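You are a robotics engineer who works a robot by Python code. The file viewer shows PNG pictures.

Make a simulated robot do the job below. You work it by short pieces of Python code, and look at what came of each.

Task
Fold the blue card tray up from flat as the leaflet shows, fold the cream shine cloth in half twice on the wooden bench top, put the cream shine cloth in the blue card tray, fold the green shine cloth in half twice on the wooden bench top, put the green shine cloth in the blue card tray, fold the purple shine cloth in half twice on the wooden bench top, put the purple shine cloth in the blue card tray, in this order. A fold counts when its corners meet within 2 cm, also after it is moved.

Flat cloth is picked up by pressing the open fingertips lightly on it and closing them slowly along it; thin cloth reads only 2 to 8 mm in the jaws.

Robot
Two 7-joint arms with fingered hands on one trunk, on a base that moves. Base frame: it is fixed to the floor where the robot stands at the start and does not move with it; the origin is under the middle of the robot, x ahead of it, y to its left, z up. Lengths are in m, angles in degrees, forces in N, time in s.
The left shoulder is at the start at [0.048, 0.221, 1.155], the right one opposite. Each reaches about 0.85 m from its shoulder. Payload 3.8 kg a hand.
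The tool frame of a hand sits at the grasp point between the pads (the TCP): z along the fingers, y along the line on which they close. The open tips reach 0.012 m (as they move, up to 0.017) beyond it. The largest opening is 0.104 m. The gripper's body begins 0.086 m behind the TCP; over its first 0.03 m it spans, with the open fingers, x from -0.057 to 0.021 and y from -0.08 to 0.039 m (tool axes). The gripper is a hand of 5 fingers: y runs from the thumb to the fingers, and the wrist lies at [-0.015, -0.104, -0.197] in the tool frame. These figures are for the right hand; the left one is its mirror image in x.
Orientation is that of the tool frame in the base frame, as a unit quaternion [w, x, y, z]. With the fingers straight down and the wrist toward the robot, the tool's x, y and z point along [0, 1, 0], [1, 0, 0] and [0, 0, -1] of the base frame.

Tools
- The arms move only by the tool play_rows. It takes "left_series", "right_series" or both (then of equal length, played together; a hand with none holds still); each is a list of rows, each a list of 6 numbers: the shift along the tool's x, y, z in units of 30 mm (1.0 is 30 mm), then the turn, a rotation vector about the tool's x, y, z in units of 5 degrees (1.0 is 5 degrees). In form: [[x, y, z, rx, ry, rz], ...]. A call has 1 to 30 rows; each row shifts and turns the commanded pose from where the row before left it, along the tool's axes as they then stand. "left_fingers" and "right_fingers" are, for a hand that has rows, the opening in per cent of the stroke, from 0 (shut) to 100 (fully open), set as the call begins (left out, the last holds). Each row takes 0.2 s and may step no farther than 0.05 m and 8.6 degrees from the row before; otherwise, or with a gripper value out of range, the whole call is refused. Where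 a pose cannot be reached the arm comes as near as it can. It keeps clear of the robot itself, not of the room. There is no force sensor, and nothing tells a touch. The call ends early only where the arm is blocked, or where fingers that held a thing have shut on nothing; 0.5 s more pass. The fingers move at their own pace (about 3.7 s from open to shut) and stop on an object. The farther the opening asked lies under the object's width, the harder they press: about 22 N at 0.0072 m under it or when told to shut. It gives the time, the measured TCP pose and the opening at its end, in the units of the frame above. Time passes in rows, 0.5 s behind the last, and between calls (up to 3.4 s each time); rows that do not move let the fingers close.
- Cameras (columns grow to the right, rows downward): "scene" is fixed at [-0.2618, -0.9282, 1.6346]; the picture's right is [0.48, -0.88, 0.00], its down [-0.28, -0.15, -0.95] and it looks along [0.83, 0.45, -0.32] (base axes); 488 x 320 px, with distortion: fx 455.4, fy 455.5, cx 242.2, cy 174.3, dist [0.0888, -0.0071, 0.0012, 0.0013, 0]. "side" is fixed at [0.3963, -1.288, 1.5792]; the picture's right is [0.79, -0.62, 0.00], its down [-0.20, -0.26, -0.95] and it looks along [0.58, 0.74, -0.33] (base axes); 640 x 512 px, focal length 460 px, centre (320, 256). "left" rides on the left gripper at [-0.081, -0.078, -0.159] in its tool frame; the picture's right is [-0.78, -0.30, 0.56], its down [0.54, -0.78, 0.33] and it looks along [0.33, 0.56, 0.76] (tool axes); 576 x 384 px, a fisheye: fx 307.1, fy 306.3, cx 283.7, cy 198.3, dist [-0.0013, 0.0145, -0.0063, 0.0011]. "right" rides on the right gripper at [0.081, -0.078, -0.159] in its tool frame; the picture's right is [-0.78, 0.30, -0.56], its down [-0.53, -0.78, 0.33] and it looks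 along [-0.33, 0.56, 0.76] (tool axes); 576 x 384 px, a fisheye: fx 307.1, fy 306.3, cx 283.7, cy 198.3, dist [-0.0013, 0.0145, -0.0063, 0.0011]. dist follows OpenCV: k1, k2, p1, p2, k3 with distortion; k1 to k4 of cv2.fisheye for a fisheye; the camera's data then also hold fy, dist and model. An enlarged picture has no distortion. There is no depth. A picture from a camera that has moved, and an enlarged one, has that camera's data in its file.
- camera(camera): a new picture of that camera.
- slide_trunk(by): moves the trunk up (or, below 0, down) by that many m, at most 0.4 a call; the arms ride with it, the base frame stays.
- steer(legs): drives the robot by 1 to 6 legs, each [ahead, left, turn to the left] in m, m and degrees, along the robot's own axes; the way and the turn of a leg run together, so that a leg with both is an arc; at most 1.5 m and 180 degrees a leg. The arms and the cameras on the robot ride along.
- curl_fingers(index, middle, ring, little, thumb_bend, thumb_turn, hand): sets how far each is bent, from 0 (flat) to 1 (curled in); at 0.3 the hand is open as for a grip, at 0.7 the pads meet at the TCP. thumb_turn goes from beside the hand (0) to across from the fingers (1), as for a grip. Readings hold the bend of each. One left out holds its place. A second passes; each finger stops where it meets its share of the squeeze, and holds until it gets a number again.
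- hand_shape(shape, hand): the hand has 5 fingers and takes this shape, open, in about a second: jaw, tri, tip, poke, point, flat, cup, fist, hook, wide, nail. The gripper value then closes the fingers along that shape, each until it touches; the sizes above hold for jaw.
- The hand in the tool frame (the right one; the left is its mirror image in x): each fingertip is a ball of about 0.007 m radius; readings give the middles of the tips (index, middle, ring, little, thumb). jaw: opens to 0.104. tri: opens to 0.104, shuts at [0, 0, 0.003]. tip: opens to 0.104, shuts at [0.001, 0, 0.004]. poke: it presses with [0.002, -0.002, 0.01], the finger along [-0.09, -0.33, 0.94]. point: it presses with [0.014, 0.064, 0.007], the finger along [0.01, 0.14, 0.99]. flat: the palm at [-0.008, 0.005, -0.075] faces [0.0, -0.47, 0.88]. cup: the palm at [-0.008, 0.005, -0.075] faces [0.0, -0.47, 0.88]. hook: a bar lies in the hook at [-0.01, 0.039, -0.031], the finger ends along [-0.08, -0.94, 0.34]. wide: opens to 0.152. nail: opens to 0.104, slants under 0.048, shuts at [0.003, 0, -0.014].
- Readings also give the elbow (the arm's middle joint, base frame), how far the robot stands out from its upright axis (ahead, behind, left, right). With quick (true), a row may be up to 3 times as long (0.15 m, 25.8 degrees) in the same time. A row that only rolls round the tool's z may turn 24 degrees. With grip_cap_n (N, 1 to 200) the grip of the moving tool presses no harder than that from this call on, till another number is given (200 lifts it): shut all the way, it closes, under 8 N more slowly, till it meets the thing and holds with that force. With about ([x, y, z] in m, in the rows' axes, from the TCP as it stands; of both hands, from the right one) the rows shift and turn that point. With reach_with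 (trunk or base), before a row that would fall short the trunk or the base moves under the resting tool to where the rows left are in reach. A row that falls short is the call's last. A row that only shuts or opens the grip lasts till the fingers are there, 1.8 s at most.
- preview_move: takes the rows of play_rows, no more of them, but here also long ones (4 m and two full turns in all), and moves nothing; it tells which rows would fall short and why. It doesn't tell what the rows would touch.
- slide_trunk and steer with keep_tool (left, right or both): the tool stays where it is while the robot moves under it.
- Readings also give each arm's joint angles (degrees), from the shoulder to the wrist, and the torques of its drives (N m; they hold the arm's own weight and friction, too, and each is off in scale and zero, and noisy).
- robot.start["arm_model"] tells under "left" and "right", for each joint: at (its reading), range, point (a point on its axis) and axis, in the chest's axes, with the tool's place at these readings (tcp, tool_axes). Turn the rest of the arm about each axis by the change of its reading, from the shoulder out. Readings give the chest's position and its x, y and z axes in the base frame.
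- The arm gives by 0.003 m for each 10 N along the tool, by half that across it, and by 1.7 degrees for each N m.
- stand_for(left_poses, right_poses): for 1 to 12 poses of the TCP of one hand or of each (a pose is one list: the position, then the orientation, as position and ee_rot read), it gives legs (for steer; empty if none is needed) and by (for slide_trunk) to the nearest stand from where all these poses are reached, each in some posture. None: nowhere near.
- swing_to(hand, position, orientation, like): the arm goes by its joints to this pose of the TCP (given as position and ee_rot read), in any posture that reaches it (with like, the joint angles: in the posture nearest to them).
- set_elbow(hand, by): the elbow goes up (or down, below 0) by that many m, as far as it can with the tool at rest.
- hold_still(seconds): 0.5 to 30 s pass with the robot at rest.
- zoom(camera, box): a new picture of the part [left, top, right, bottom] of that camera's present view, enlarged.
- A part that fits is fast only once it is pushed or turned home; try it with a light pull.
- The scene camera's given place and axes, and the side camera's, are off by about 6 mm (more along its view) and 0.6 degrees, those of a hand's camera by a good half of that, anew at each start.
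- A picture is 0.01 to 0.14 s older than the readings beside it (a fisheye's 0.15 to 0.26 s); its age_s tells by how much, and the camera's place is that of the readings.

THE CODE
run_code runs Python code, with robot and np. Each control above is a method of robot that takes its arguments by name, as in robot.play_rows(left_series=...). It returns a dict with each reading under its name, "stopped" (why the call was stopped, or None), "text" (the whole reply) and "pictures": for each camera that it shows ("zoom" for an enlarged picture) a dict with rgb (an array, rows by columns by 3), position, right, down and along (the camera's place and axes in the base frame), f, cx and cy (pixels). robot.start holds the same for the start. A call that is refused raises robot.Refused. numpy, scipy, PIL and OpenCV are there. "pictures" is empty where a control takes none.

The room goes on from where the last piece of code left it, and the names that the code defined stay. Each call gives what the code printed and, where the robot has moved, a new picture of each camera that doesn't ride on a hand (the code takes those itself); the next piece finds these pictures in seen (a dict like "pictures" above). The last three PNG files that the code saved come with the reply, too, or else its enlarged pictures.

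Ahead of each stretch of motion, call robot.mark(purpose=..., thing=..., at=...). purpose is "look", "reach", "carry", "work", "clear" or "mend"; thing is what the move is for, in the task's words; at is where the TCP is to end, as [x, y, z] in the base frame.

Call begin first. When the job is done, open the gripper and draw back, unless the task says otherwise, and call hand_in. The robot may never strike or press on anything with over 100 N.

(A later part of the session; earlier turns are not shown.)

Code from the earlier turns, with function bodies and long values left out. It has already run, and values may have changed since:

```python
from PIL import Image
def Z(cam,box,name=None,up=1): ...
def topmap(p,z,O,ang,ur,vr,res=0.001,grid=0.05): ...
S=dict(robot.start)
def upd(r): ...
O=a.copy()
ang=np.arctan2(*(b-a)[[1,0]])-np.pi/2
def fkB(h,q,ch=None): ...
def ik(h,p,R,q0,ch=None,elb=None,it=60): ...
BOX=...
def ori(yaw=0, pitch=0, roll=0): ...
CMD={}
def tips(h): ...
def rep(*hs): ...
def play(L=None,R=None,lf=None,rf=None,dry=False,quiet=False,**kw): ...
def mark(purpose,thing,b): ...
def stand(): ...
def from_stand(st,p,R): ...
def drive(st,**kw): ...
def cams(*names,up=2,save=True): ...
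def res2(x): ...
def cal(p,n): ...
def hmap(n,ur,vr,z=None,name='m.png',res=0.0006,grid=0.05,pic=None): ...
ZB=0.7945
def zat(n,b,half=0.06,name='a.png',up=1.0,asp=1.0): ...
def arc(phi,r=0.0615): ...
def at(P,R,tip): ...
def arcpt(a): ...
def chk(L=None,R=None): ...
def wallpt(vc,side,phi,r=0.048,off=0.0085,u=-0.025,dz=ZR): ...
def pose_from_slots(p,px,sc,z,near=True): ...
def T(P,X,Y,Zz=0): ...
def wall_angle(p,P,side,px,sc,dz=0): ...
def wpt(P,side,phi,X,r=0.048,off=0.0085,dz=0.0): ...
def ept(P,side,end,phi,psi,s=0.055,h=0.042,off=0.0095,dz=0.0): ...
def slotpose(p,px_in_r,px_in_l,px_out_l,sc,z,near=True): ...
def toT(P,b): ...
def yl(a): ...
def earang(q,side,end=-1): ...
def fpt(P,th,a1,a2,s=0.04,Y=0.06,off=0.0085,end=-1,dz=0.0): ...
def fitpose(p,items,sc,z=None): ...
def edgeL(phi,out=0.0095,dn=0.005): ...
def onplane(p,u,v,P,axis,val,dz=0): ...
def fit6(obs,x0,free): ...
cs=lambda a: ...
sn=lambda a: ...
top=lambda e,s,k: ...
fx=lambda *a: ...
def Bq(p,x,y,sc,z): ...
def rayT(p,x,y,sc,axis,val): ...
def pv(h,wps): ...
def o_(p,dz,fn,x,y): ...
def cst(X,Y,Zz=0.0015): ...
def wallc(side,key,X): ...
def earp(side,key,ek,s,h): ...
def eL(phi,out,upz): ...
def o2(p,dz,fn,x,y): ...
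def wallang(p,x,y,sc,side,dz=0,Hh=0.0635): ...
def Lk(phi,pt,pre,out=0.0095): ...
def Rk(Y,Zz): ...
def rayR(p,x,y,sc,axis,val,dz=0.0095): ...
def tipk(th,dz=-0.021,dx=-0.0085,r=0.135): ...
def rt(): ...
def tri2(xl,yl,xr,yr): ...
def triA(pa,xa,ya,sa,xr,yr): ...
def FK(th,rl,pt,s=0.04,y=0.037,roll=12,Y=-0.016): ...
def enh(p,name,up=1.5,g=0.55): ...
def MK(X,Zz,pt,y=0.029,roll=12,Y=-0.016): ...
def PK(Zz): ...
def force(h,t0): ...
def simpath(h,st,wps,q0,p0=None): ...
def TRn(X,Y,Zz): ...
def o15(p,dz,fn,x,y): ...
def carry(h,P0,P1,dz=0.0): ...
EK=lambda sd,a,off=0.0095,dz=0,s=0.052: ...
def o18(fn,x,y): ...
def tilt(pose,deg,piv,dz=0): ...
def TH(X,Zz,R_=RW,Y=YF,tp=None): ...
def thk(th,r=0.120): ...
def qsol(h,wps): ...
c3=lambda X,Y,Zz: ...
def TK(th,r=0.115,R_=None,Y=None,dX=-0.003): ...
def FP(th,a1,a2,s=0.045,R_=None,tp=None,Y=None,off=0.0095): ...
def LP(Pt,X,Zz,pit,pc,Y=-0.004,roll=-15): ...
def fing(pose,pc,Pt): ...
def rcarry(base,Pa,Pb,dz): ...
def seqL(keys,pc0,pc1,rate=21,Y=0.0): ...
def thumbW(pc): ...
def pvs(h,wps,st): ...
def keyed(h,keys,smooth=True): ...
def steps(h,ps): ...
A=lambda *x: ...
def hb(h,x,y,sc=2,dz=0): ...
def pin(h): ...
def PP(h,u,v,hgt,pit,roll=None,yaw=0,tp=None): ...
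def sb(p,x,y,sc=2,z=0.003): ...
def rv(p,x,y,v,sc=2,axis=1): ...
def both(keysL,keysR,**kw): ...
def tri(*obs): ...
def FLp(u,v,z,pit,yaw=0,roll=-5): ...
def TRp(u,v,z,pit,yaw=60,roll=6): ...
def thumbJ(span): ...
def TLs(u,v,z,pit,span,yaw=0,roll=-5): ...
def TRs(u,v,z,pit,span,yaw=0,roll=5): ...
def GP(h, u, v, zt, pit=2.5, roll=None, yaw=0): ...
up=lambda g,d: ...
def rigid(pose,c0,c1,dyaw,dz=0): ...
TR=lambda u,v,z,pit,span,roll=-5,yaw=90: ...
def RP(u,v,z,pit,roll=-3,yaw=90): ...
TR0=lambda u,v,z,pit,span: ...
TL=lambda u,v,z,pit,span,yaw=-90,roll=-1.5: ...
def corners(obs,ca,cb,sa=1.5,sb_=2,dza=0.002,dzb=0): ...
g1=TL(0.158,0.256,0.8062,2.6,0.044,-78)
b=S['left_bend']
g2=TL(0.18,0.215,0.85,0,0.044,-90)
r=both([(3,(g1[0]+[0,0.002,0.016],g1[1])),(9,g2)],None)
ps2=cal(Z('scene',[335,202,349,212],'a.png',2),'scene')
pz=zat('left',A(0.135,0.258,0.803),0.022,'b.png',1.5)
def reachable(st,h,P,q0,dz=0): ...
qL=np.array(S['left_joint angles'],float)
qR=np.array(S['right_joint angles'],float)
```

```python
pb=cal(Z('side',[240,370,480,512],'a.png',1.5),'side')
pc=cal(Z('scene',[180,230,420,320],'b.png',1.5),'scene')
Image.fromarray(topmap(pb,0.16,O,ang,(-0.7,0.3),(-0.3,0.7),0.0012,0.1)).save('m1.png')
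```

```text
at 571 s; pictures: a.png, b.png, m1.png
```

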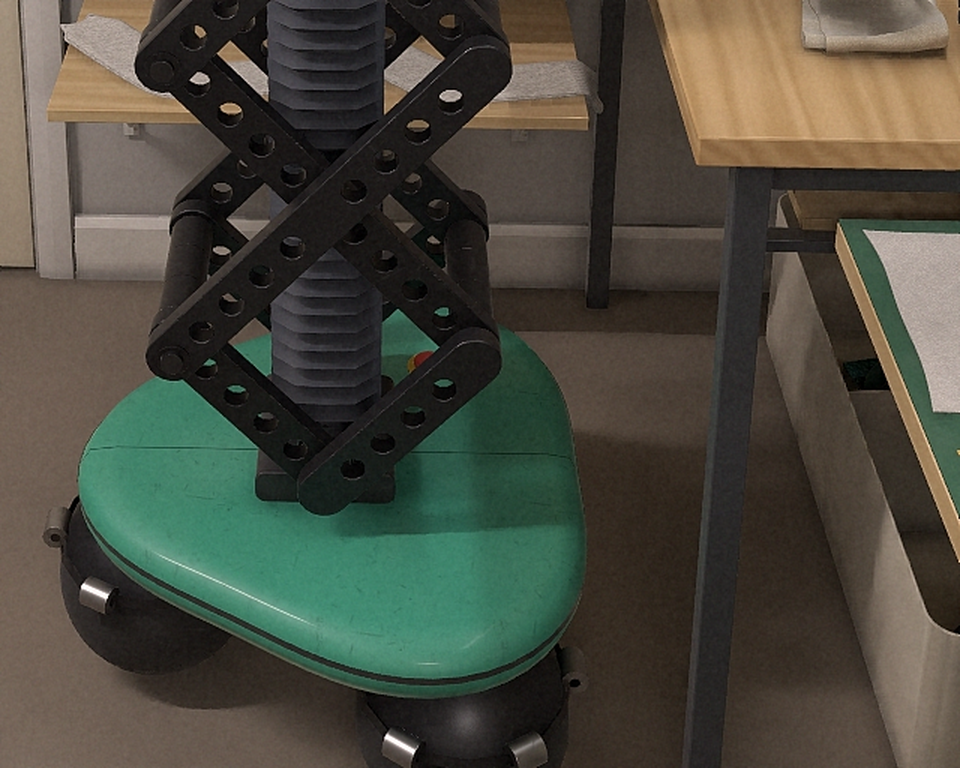

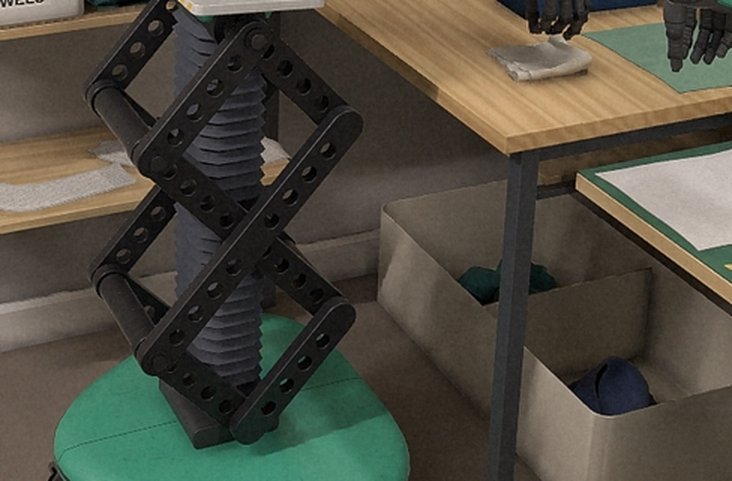

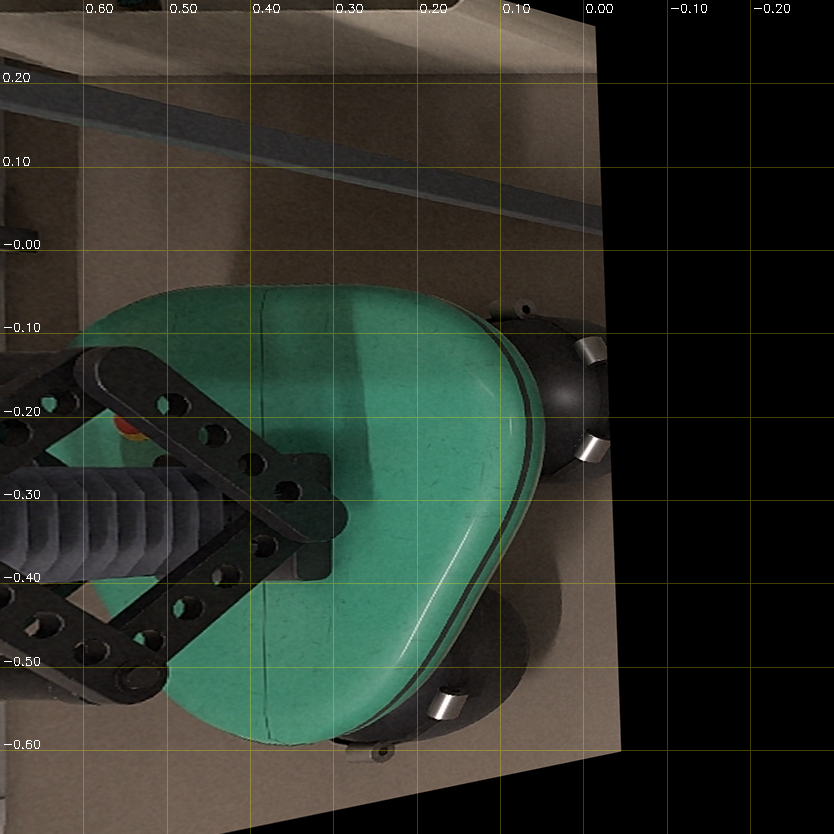

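```python
q1=np.array([60,-8,-68,55,60,-75,-38.])
for st in [(-0.287,0.15,0),(-0.287,0.12,0),(-0.287,0.15,-6),(-0.287,0.12,-5),(-0.287,0.08,0),(-0.27,0.12,-3)]:
  for dz in (0,-0.06):
    out=[]
    for nm,h,P,q0_ in [('L45','left',(A(0.11,-0.03,0.79),ori(-90,-45,0)),q1),('L45r','left',(A(0.11,-0.03,0.79),ori(-90,-45,10)),q1),('L55r','left',(A(0.11,-0.03,0.79),ori(-90,-55,10)),q1),
        ('tray','left',(A(0.43,0.445,0.815),ori(0,5,0)),np.array([52,17,-44,53,21,-42,31.])),
        ('Rov','right',(A(0.15,-0.03,0.80),ori(90,40,-5)),np.array([36,47,-45,54,135,-80,-115.])),
        ('Rend','right',(A(0.15,0.196,0.825),ori(90,-27,0)),np.array([65,28,-78,85,71,-77,-35.])),
        ('Rg','right',(A(0.33,0.05,0.815),ori(0,2,5)),np.array([39,55,-58,102,28,-49,58.]))]:
        e,q=reachable(st,h,P,q0_,dz);out.append((nm,round(float(e),3),int(q[1]),int(q[3]),int(q[5])))
    print(np.round(st,2),dz,out)
```

```text
[-0.29  0.15  0.  ] 0 [('L45', 0.15, -22, 22, -82), ('L45r', 0.101, -22, 34, -82), ('L55r', 0.201, -22, 22, -87), ('tray', 0.0, 22, 37, -39), ('Rov', 0.0, 45, 67, -71), ('Rend', 0.0, 9, 76, -77), ('Rg', 0.0, 26, 75, -55)]
[-0.29  0.15  0.  ] -0.06 [('L45', 0.101, -22, 33, -89), ('L45r', 0.059, -22, 44, -88), ('L55r', 0.154, -22, 31, -94), ('tray', 0.0, 27, 49, -48), ('Rov', 0.0, 53, 79, -68), ('Rend', 0.0, 11, 82, -83), ('Rg', 0.0, 29, 82, -62)]
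[-0.29  0.12  0.  ] 0 [('L45', 0.066, -22, 32, -84), ('L45r', 0.011, -22, 45, -84), ('L55r', 0.128, -22, 29, -88), ('tray', 0.0, 23, 32, -37), ('Rov', 0.0, 44, 70, -67), ('Rend', 0.0, 4, 71, -77), ('Rg', 0.0, 22, 73, -56)]
[-0.29  0.12  0.  ] -0.06 [('L45', 0.017, -22, 44, -92), ('L45r', 0.0, -19, 55, -92), ('L55r', 0.08, -22, 40, -95), ('tray', 0.0, 28, 46, -47), ('Rov', 0.0, 51, 82, -64), ('Rend', 0.0, 5, 76, -83), ('Rg', 0.0, 24, 80, -64)]
[-0.29  0.15 -6.  ] 0 [('L45', 0.069, -22, 27, -83), ('L45r', 0.011, -22, 41, -83), ('L55r', 0.14, -22, 23, -87), ('tray', 0.0, 33, 50, -41), ('Rov', 0.0, 37, 60, -75), ('Rend', 0.0, 1, 69, -77), ('Rg', 0.0, 17, 68, -53)]
[-0.29  0.15 -6.  ] -0.06 [('L45', 0.011, -22, 40, -92), ('L45r', 0.0, -19, 52, -92), ('L55r', 0.085, -22, 35, -95), ('tray', 0.0, 37, 60, -50), ('Rov', 0.0, 44, 73, -72), ('Rend', 0.0, 2, 75, -83), ('Rg', 0.0, 20, 75, -61)]
[-0.29  0.12 -5.  ] 0 [('L45', 0.0, -19, 41, -87), ('L45r', 0.0, -15, 53, -87), ('L55r', 0.063, -22, 33, -89), ('tray', 0.0, 33, 45, -40), ('Rov', 0.0, 37, 65, -70), ('Rend', 0.0, -2, 65, -76), ('Rg', 0.0, 14, 67, -54)]
[-0.29  0.12 -5.  ] -0.06 [('L45', 0.0, -16, 52, -95), ('L45r', 0.0, -12, 62, -94), ('L55r', 0.01, -22, 46, -97), ('tray', 0.0, 37, 55, -49), ('Rov', 0.0, 44, 77, -67), ('Rend', 0.0, -1, 70, -82), ('Rg', 0.0, 17, 74, -62)]
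[-0.29  0.08  0.  ] 0 [('L45', 0.0, -16, 49, -89), ('L45r', 0.0, -12, 60, -88), ('L55r', 0.01, -22, 43, -91), ('tray', 0.0, 22, 21, -35), ('Rov', 0.0, 42, 73, -62), ('Rend', 0.0, -4, 62, -76), ('Rg', 0.0, 16, 70, -58)]
[-0.29  0.08  0.  ] -0.06 [('L45', 0.0, -13, 59, -96), ('L45r', 0.0, -10, 68, -95), ('L55r', 0.0, -19, 55, -99), ('tray', 0.0, 30, 40, -45), ('Rov', 0.0, 48, 85, -59), ('Rend', 0.0, -2, 68, -82), ('Rg', 0.0, 18, 77, -65)]
[-0.27  0.12 -3.  ] 0 [('L45', 0.0, -20, 44, -88), ('L45r', 0.0, -16, 55, -87), ('L55r', 0.068, -22, 37, -90), ('tray', 0.0, 33, 50, -41), ('Rov', 0.0, 43, 72, -67), ('Rend', 0.0, 1, 72, -77), ('Rg', 0.0, 20, 75, -57)]
[-0.27  0.12 -3.  ] -0.06 [('L45', 0.0, -17, 54, -96), ('L45r', 0.0, -14, 63, -95), ('L55r', 0.024, -22, 48, -98), ('tray', 0.0, 37, 60, -50), ('Rov', 0.0, 49, 84, -64), ('Rend', 0.0, 3, 78, -83), ('Rg', 0.0, 22, 82, -65)]
at 571 s; pictures: none, as the robot has not moved
```

```python
mark('reach','cream shine cloth',CMD['left'][0])
r=drive((-0.277,0.11,-5),keep_tool='left')
rep()
p1=zat('left',A(0.18,0.20,0.80),0.10,'c.png',1.5)
Image.fromarray(topmap(p1,ZB+0.009,O,ang,(0.10,0.28),(0.11,0.29),0.0003,0.01)).save('m2.png')
```

```text
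leg [ 0.016 -0.158 -6.077] None stand [-0.269  0.113 -5.523]
left p [0.1807 0.1944 0.852 ] err mm [0. 0. 0.] rot [0. 0. 0.] gap 0.0059 q [47.1, 48.1, -57.0, 96.7, 89.6, -64.2, -51.6] elb [-0.045  0.515  1.073] (0.103, 'elb', 'upper')
right p [ 0.1683 -0.2911  0.9235] err mm [0. 0. 0.] rot [0. 0. 0.] gap 0.0198 q [40.1, 85.0, -51.0, 103.6, 99.0, -36.5, -20.3] elb [-0.25  -0.402  1.19 ] (0.205, 'palm2', 'side')
at 575 s; pictures: scene, side, c.png, m2.png
```

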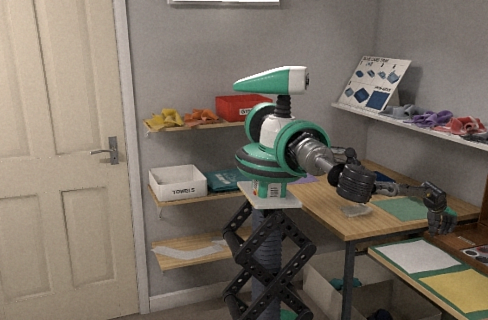

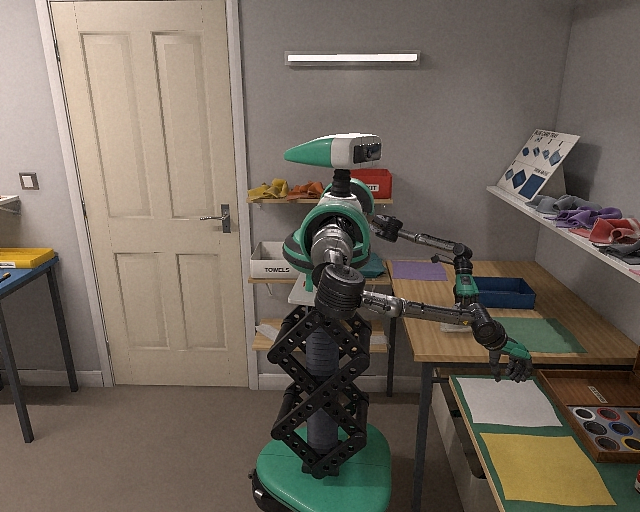

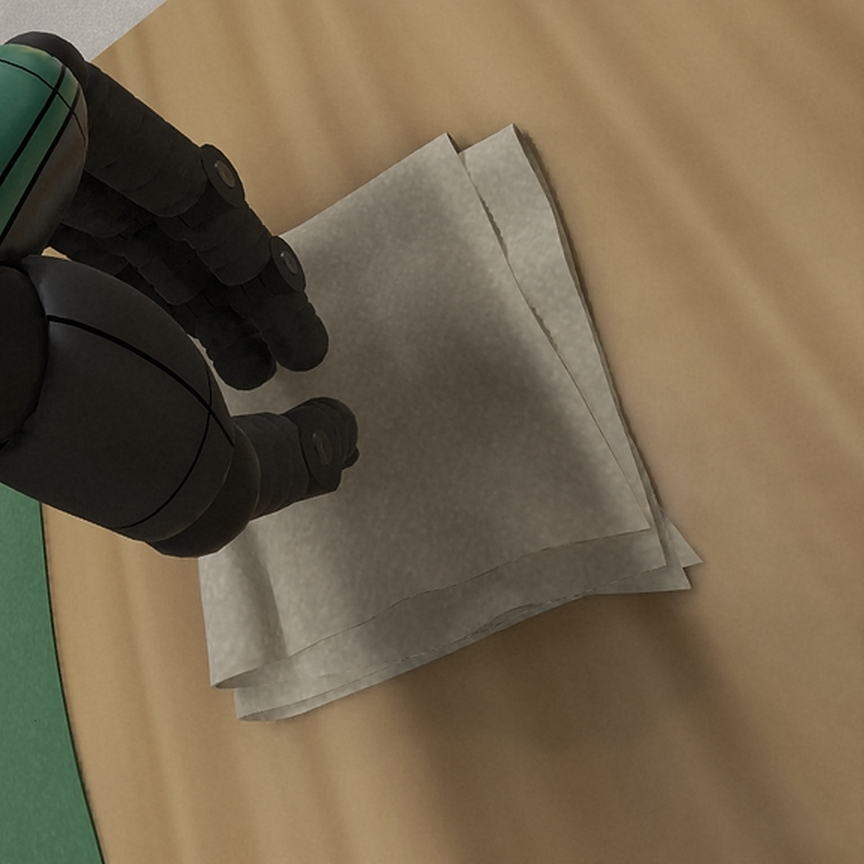

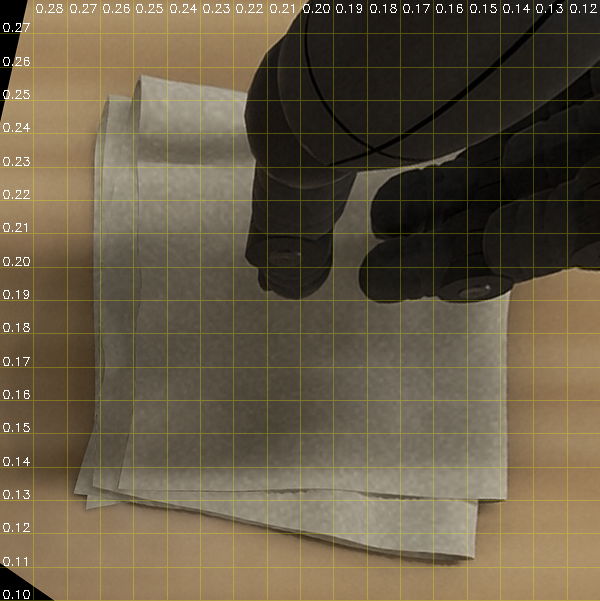

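```python
g1=TL(0.181,0.232,0.8078,0,0.044)
g2=TL(0.121,0.232-0.172,0.8078,0,0.044)
mark('carry','cream shine cloth',g2[0])
kL=[(4,up(g1,0.022)),(8,g1)]
r=both(kL,None,lf=20)
print(tips('left'))
r=both([(14,g2)],None)
print(tips('left'))
ps=cal(Z('scene',[345,210,400,245],'a.png',2),'scene')
hp=cams('left')
hmap('left',(0.03,0.21),(-0.06,0.12),ZB+0.009,'m2.png',0.0003,0.01)
```

```text
(np.float64(0.0071), np.float64(0.2))
 chk left err 0.0001 (0.066, 'palm2', 'bench') [ 44.  48. -58.  92.  90. -61. -57.] [-0.054  0.514  1.063]
 armarm (0.272, 'sh', 'sh')
left p [0.1813 0.2084 0.8129] err mm [ 0.2 -0.6  1.6] rot [-0.1  0.1  0. ] gap 0.0287 q [43.6, 47.7, -57.3, 92.5, 89.7, -61.3, -56.9] elb [-0.054  0.514  1.063] (0.069, 'palm2', 'bench')
[[0.1755 0.1863 0.809 ]
 [0.1918 0.1868 0.8087]
 [0.2085 0.1854 0.8124]
 [0.2238 0.1831 0.8238]
 [0.181  0.2314 0.8095]]
(np.float64(0.0172), np.float64(0.0))
 chk left err 0.0 (0.066, 'palm2', 'bench') [ 46.  29. -67.  96.  69. -58. -31.] [-0.022  0.427  1.027]
 armarm (0.272, 'sh', 'sh')
left p [0.1218 0.0367 0.8133] err mm [ 0.8 -0.3  2. ] rot [-0.1  0.1  0. ] gap 0.031 q [46.5, 28.8, -67.0, 96.2, 68.7, -58.1, -30.7] elb [-0.021  0.428  1.027] (0.068, 'palm2', 'bench')
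[[0.1154 0.014  0.8095]
 [0.1326 0.0143 0.8093]
 [0.1491 0.0137 0.8128]
 [0.1644 0.0115 0.8242]
 [0.1214 0.0595 0.8103]]
at 580 s; pictures: scene, side, a.png, h.png, m2.png
```

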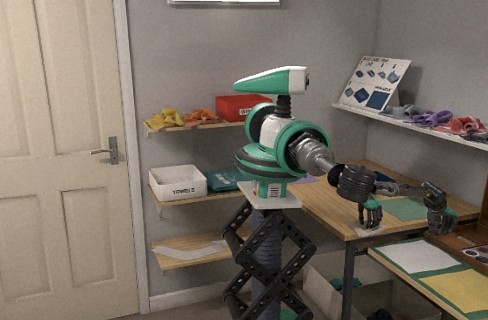

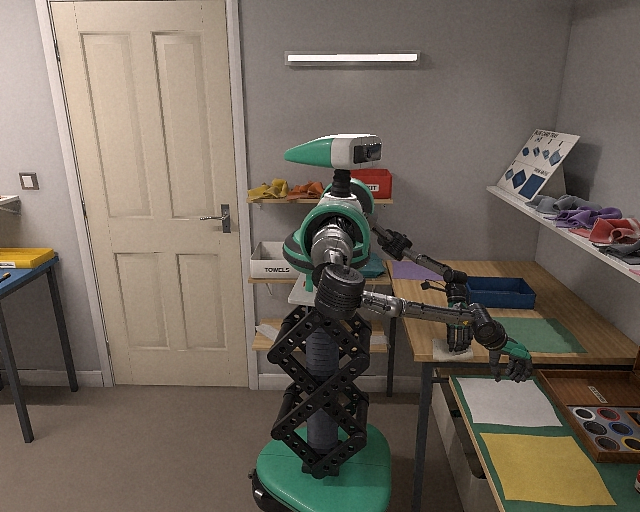

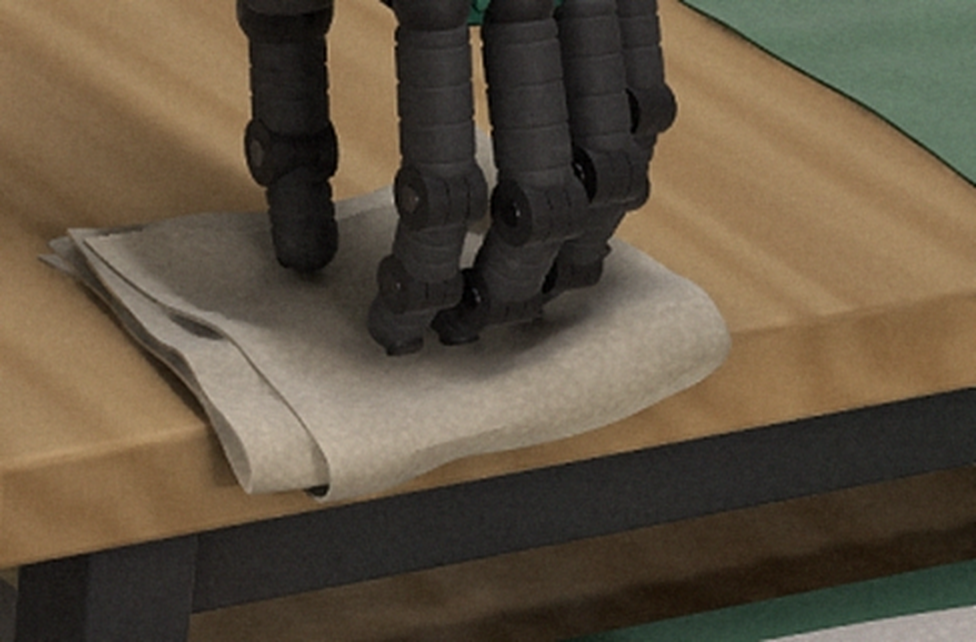

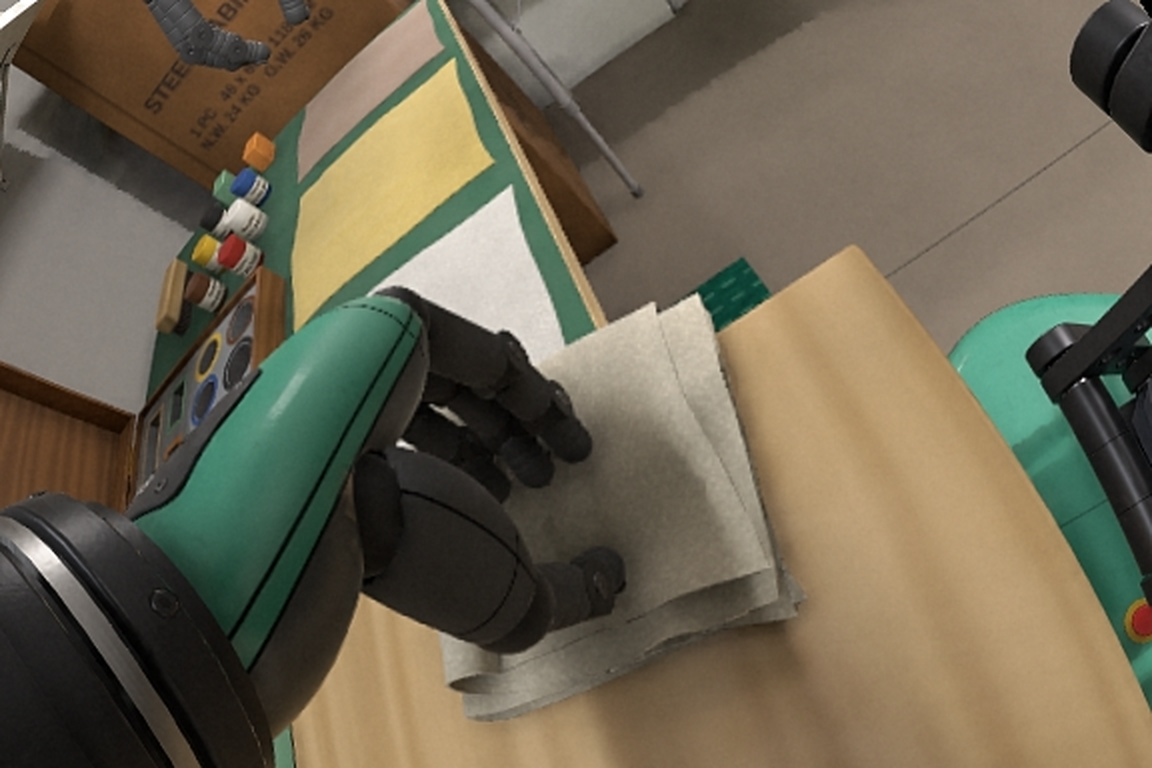

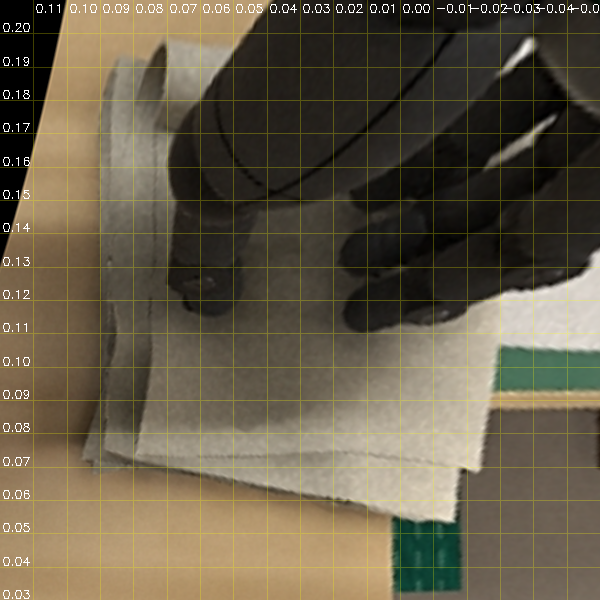

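```python
FL=lambda u,v,z,pit,span,roll=2,yaw=-90: at(A(u,v,z),ori(yaw,pit,roll),np.array([0.003,span/2,0.0035]))
kL=[(3,FL(0.125,-0.002,0.826,-2,0.058,-1)),(6,FL(0.126,-0.042,0.826,-12,0.074,0)),(9,FL(0.127,-0.064,0.798,-29,0.08)),(13,FL(0.127,-0.052,0.770,-43,0.08)),(17,FL(0.127,-0.019,0.768,-45,0.08))]
Lp=keyed('left',kL)
for i,(p,R) in enumerate(Lp):
    sp=min(0.08,0.045+0.028*0.2*(i+1))
    print(i,(p+R@[0,-sp/2,0.003]).round(3),(p+R@[-0.006,sp/2,0.004]).round(3),(p+R@[0.027,sp/2,0.0]).round(3))
print(pv('left',[kL[2][1],kL[-1][1]]))
```

```text
0 [0.121 0.061 0.814] [0.115 0.01  0.813] [0.148 0.01  0.816]
1 [0.122 0.06  0.822] [0.116 0.004 0.821] [0.149 0.004 0.824]
2 [0.122 0.058 0.829] [ 0.116 -0.004  0.826] [ 0.149 -0.004  0.829]
3 [0.122 0.052 0.833] [ 0.116 -0.015  0.827] [ 0.149 -0.016  0.831]
4 [0.123 0.042 0.838] [ 0.117 -0.031  0.827] [ 0.15  -0.031  0.831]
5 [0.123 0.033 0.842] [ 0.117 -0.044  0.825] [ 0.15  -0.045  0.829]
6 [0.123 0.022 0.843] [ 0.117 -0.054  0.818] [ 0.15  -0.055  0.822]
7 [0.124 0.011 0.84 ] [ 0.118 -0.061  0.807] [ 0.151 -0.063  0.812]
8 [0.124 0.006 0.837] [ 0.118 -0.064  0.797] [ 0.151 -0.066  0.802]
9 [0.124 0.005 0.834] [ 0.118 -0.061  0.789] [ 0.151 -0.064  0.793]
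10 [0.124 0.004 0.83 ] [ 0.118 -0.058  0.78 ] [ 0.151 -0.061  0.784]
11 [0.124 0.005 0.826] [ 0.118 -0.055  0.773] [ 0.151 -0.058  0.777]
12 [0.124 0.006 0.825] [ 0.118 -0.051  0.769] [ 0.151 -0.055  0.773]
13 [0.124 0.012 0.825] [ 0.118 -0.045  0.769] [ 0.151 -0.049  0.772]
14 [0.124 0.022 0.825] [ 0.118 -0.035  0.768] [ 0.151 -0.038  0.772]
15 [0.124 0.032 0.825] [ 0.118 -0.024  0.768] [ 0.151 -0.028  0.771]
16 [0.124 0.037 0.825] [ 0.118 -0.018  0.767] [ 0.151 -0.022  0.771]
every row is in reach | left fingertips at the last pose, as now bent (base frame): [[1.535, -0.544, 0.78], [1.547, -0.556, 0.78], [1.558, -0.569, 0.783], [1.562, -0.586, 0.791], [1.56, -0.525, 0.813]]
at 580 s; pictures: scene, side
```

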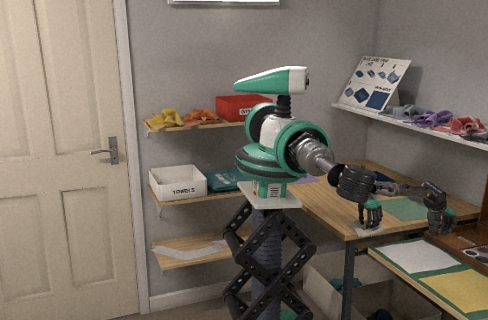

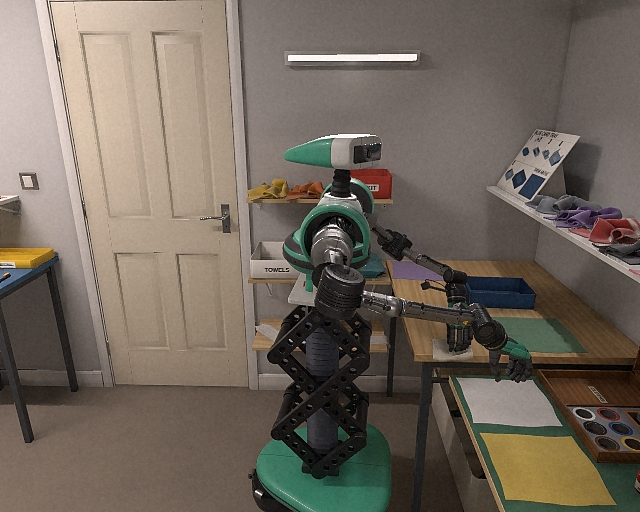

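```python
pa=cal(Z('side',[430,360,490,400],'a.png',1.5),'side')
pb=cal(Z('scene',[355,235,395,262],'b.png',1.5),'scene')
```

```text
at 580 s; pictures: a.png, b.png
```

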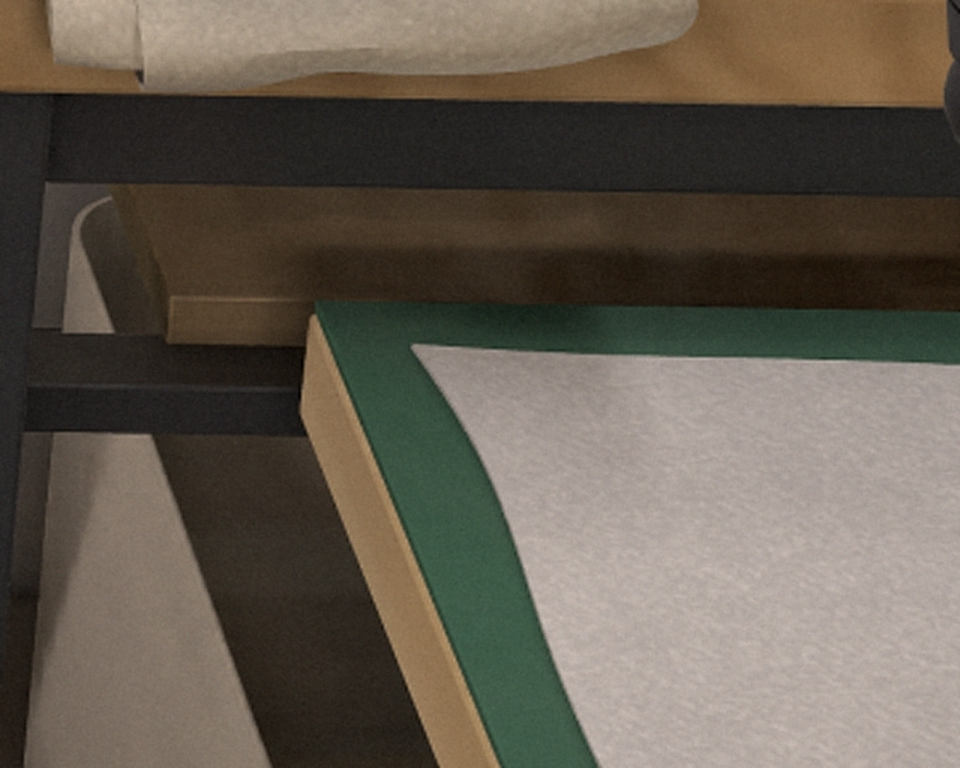

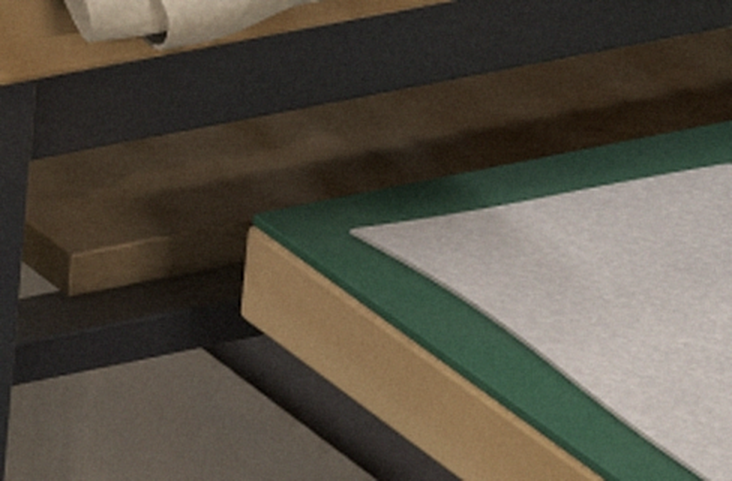

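```python
tc=tri((pa,316/1.5,303/1.5,0),(pb,252/1.5,216/1.5,0));print(tc)
print('fold bottom near',tri((pa,148/1.5,89/1.5,0),(pb,160/1.5,49/1.5,0)))
if tc[2]<0.74:
    BOX['side']=((tc[0]-0.01,-1.2,0.5),(0.75,tc[1]+0.01,tc[2]+0.005))
    kL=[(2,FL(0.125,0.013,0.821,-1,0.056,-1)),(4,FL(0.125,-0.006,0.828,-4,0.067,-1)),(7,FL(0.126,-0.044,0.826,-13,0.08,0)),(10,FL(0.127,-0.065,0.798,-29,0.08)),(14,FL(0.127,-0.053,0.769,-43,0.08)),(18,FL(0.127,-0.019,0.767,-45,0.08))]
    mark('reach','cream shine cloth',kL[-1][1][0])
    r=both(kL,None,lf=43)
    print(tips('left'))
    ps=cal(Z('scene',[345,210,400,245],'a.png',2),'scene')
    hp=cams('left')
```

```text
[ 0.1141 -0.0056  0.7271]
fold bottom near [ 0.0727 -0.0204  0.7853]
(np.float64(0.0127), np.float64(6.0))
 chk left err 0.0 (0.048, 'palm2', 'bench') [ 63.  -6. -86.  61.  55. -89. -17.] [0.018 0.244 1.073]
 armarm (0.132, 'wr', 'cam')
left p [0.1243 0.0063 0.7977] err mm [ 0.4 -0.6  0. ] rot [-0.1 -0.1  0.1] gap 0.0644 q [65.3, -6.2, -88.6, 61.2, 58.7, -87.5, -15.8] elb [0.023 0.245 1.08 ] (0.049, 'palm2', 'bench')
[[ 0.1189 -0.0193  0.7666]
 [ 0.1358 -0.0196  0.7669]
 [ 0.1531 -0.0219  0.7698]
 [ 0.1656 -0.0323  0.7785]
 [ 0.1243  0.0384  0.8247]]
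at 584 s; pictures: scene, side, a.png, h.png
```

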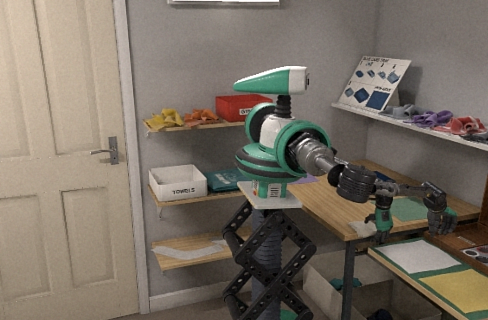

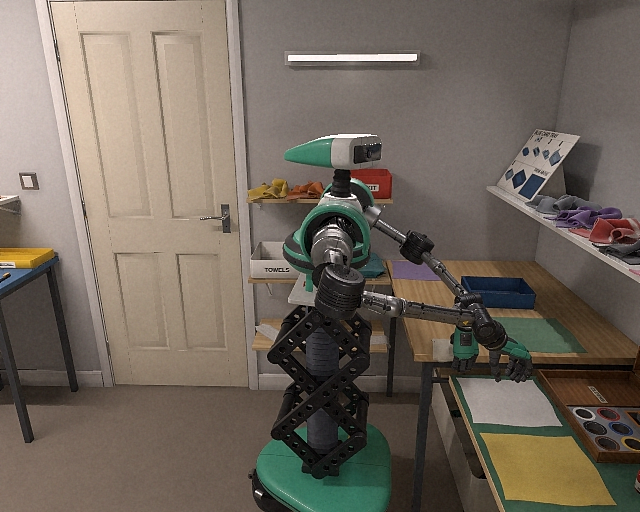

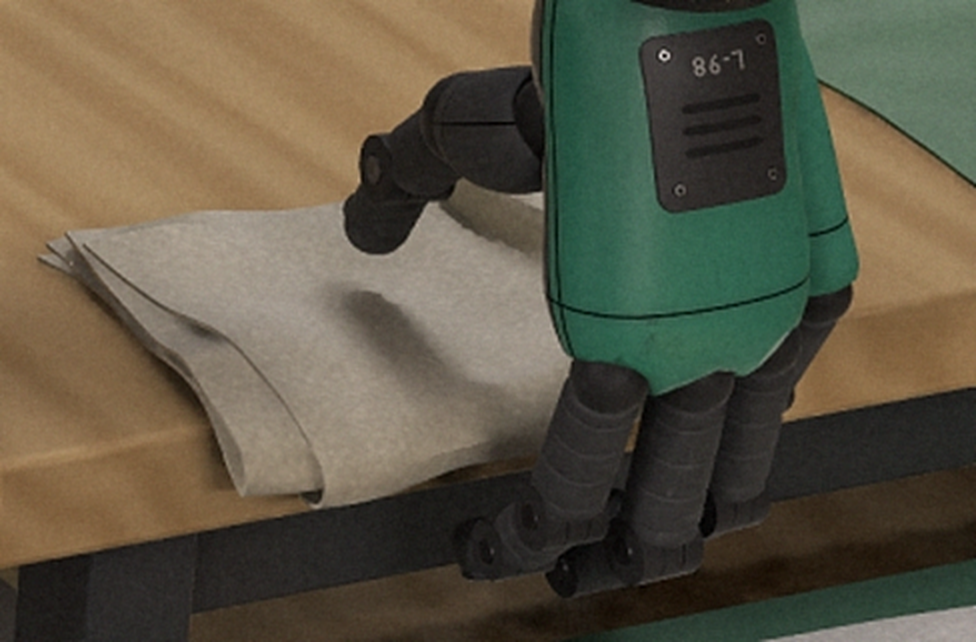

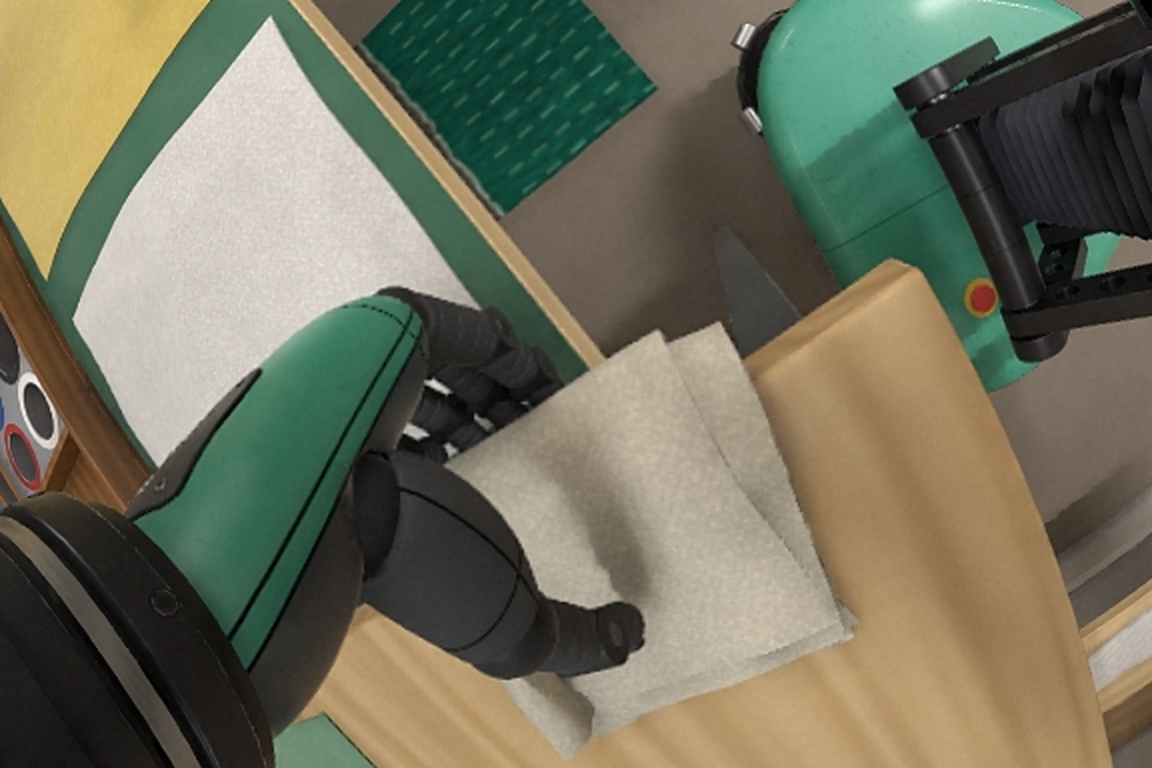

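```python
print(hb('left',890,260,2,-0.001),hb('left',745,360,2,-0.001),hb('left',540,403,2,0.0))
zs=[0.772,0.780,0.789,0.797,0.804,0.809,0.813,0.816,0.818,0.819,0.819,0.819,0.819,0.819]
vs=[-0.017,-0.015,-0.0145,-0.014,-0.012,-0.010,-0.008,-0.007]+[-0.006]*6
Lp=[FL(0.127,v_,z_,-45,max(0.017,0.08-0.0056*(i+1.0))) for i,(v_,z_) in enumerate(zip(vs,zs))]
mark('work','cream shine cloth',Lp[-1][0])
if chk(L=Lp): play(L=Lp,lf=0)
print(tips('left'),S['left_fingertips'])
ps=cal(Z('scene',[345,205,400,240],'a.png',2),'scene')
hp=cams('left')
```

```text
[ 0.0026 -0.0038  0.7965] [ 0.0528 -0.0039  0.7965] [ 0.1093 -0.028   0.7975]
 chk left err 0.0 (0.05, 'palm2', 'bench') [ 68.  -7. -87.  63.  60. -91. -15.] [0.028 0.24  1.092]
 armarm (0.14, 'wr', 'cam')
left p [ 0.124  -0.0033  0.8271] err mm [ 0.1 -1.  -0.3] rot [-0.1 -0.1  0.1] gap 0.0 q [67.3, -7.1, -86.6, 62.6, 59.7, -90.9, -15.1] elb [0.028 0.24  1.09 ] (0.077, 'palm2', 'bench')
[[ 0.1173 -0.003   0.8212]
 [ 0.137  -0.0015  0.8221]
 [ 0.1511 -0.0033  0.8261]
 [ 0.1664 -0.0434  0.806 ]
 [ 0.1237  0.0074  0.8323]] [[-0.0069, 0.0039, 0.0042], [0.0128, 0.0023, 0.0053], [0.0271, 0.0008, 0.0017], [0.0427, 0.0434, -0.0118], [-0.0004, -0.0113, 0.0039]]
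at 587 s; pictures: scene, side, a.png, h.png
```

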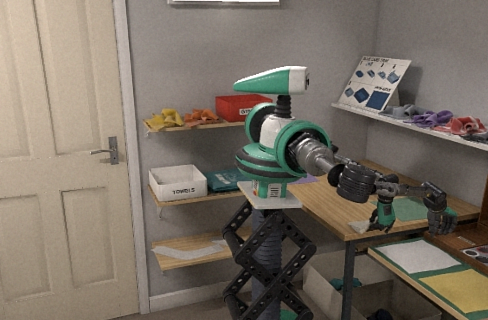

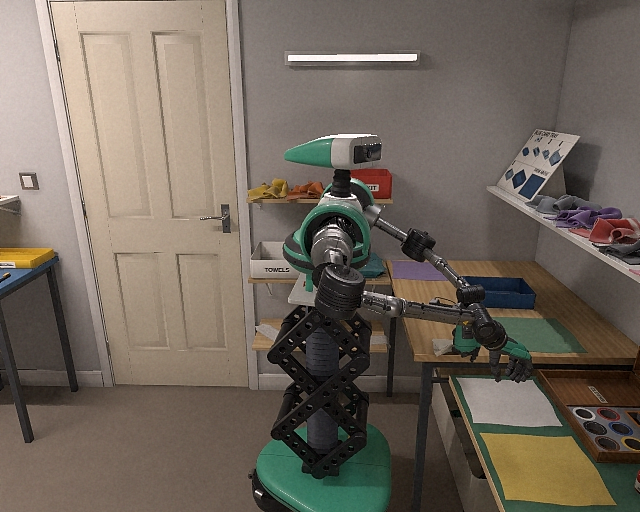

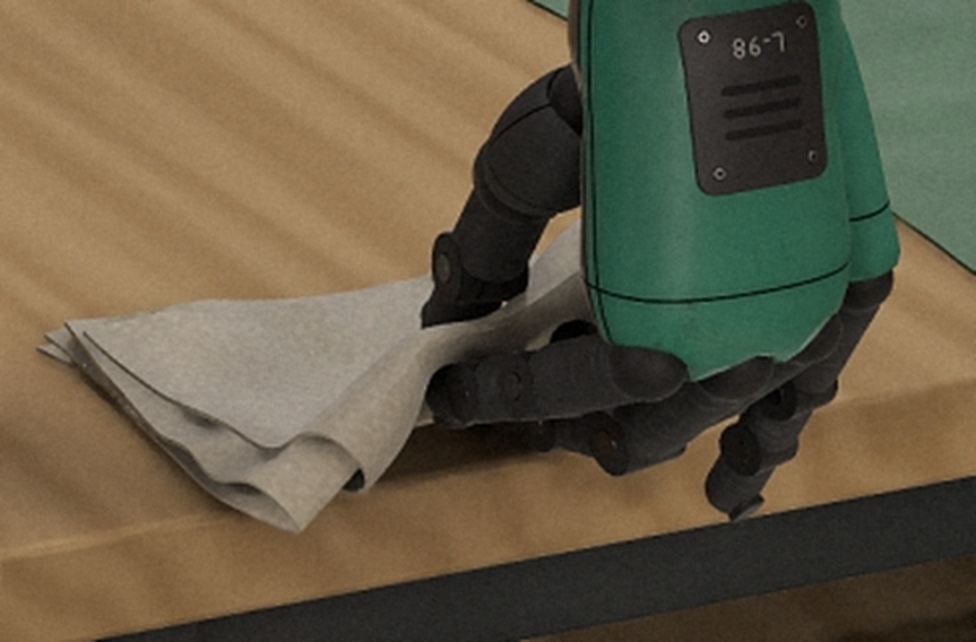

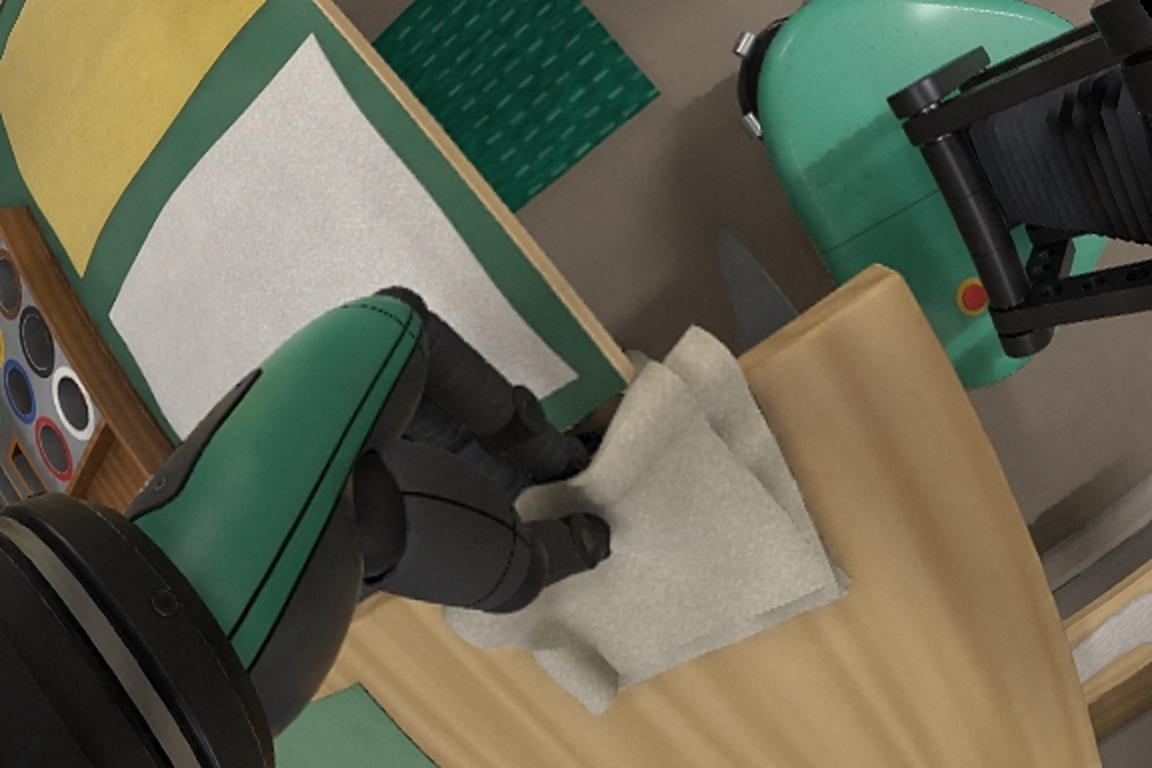

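```python
pt=cal(Z('side',[455,268,545,316],'a.png',2),'side')
Image.fromarray(topmap(pt,ZB+0.064,O,ang,(0.22,0.56),(0.30,0.60),0.0004,0.02)).save('m1.png')
```

```text
at 587 s; pictures: a.png, m1.png
```

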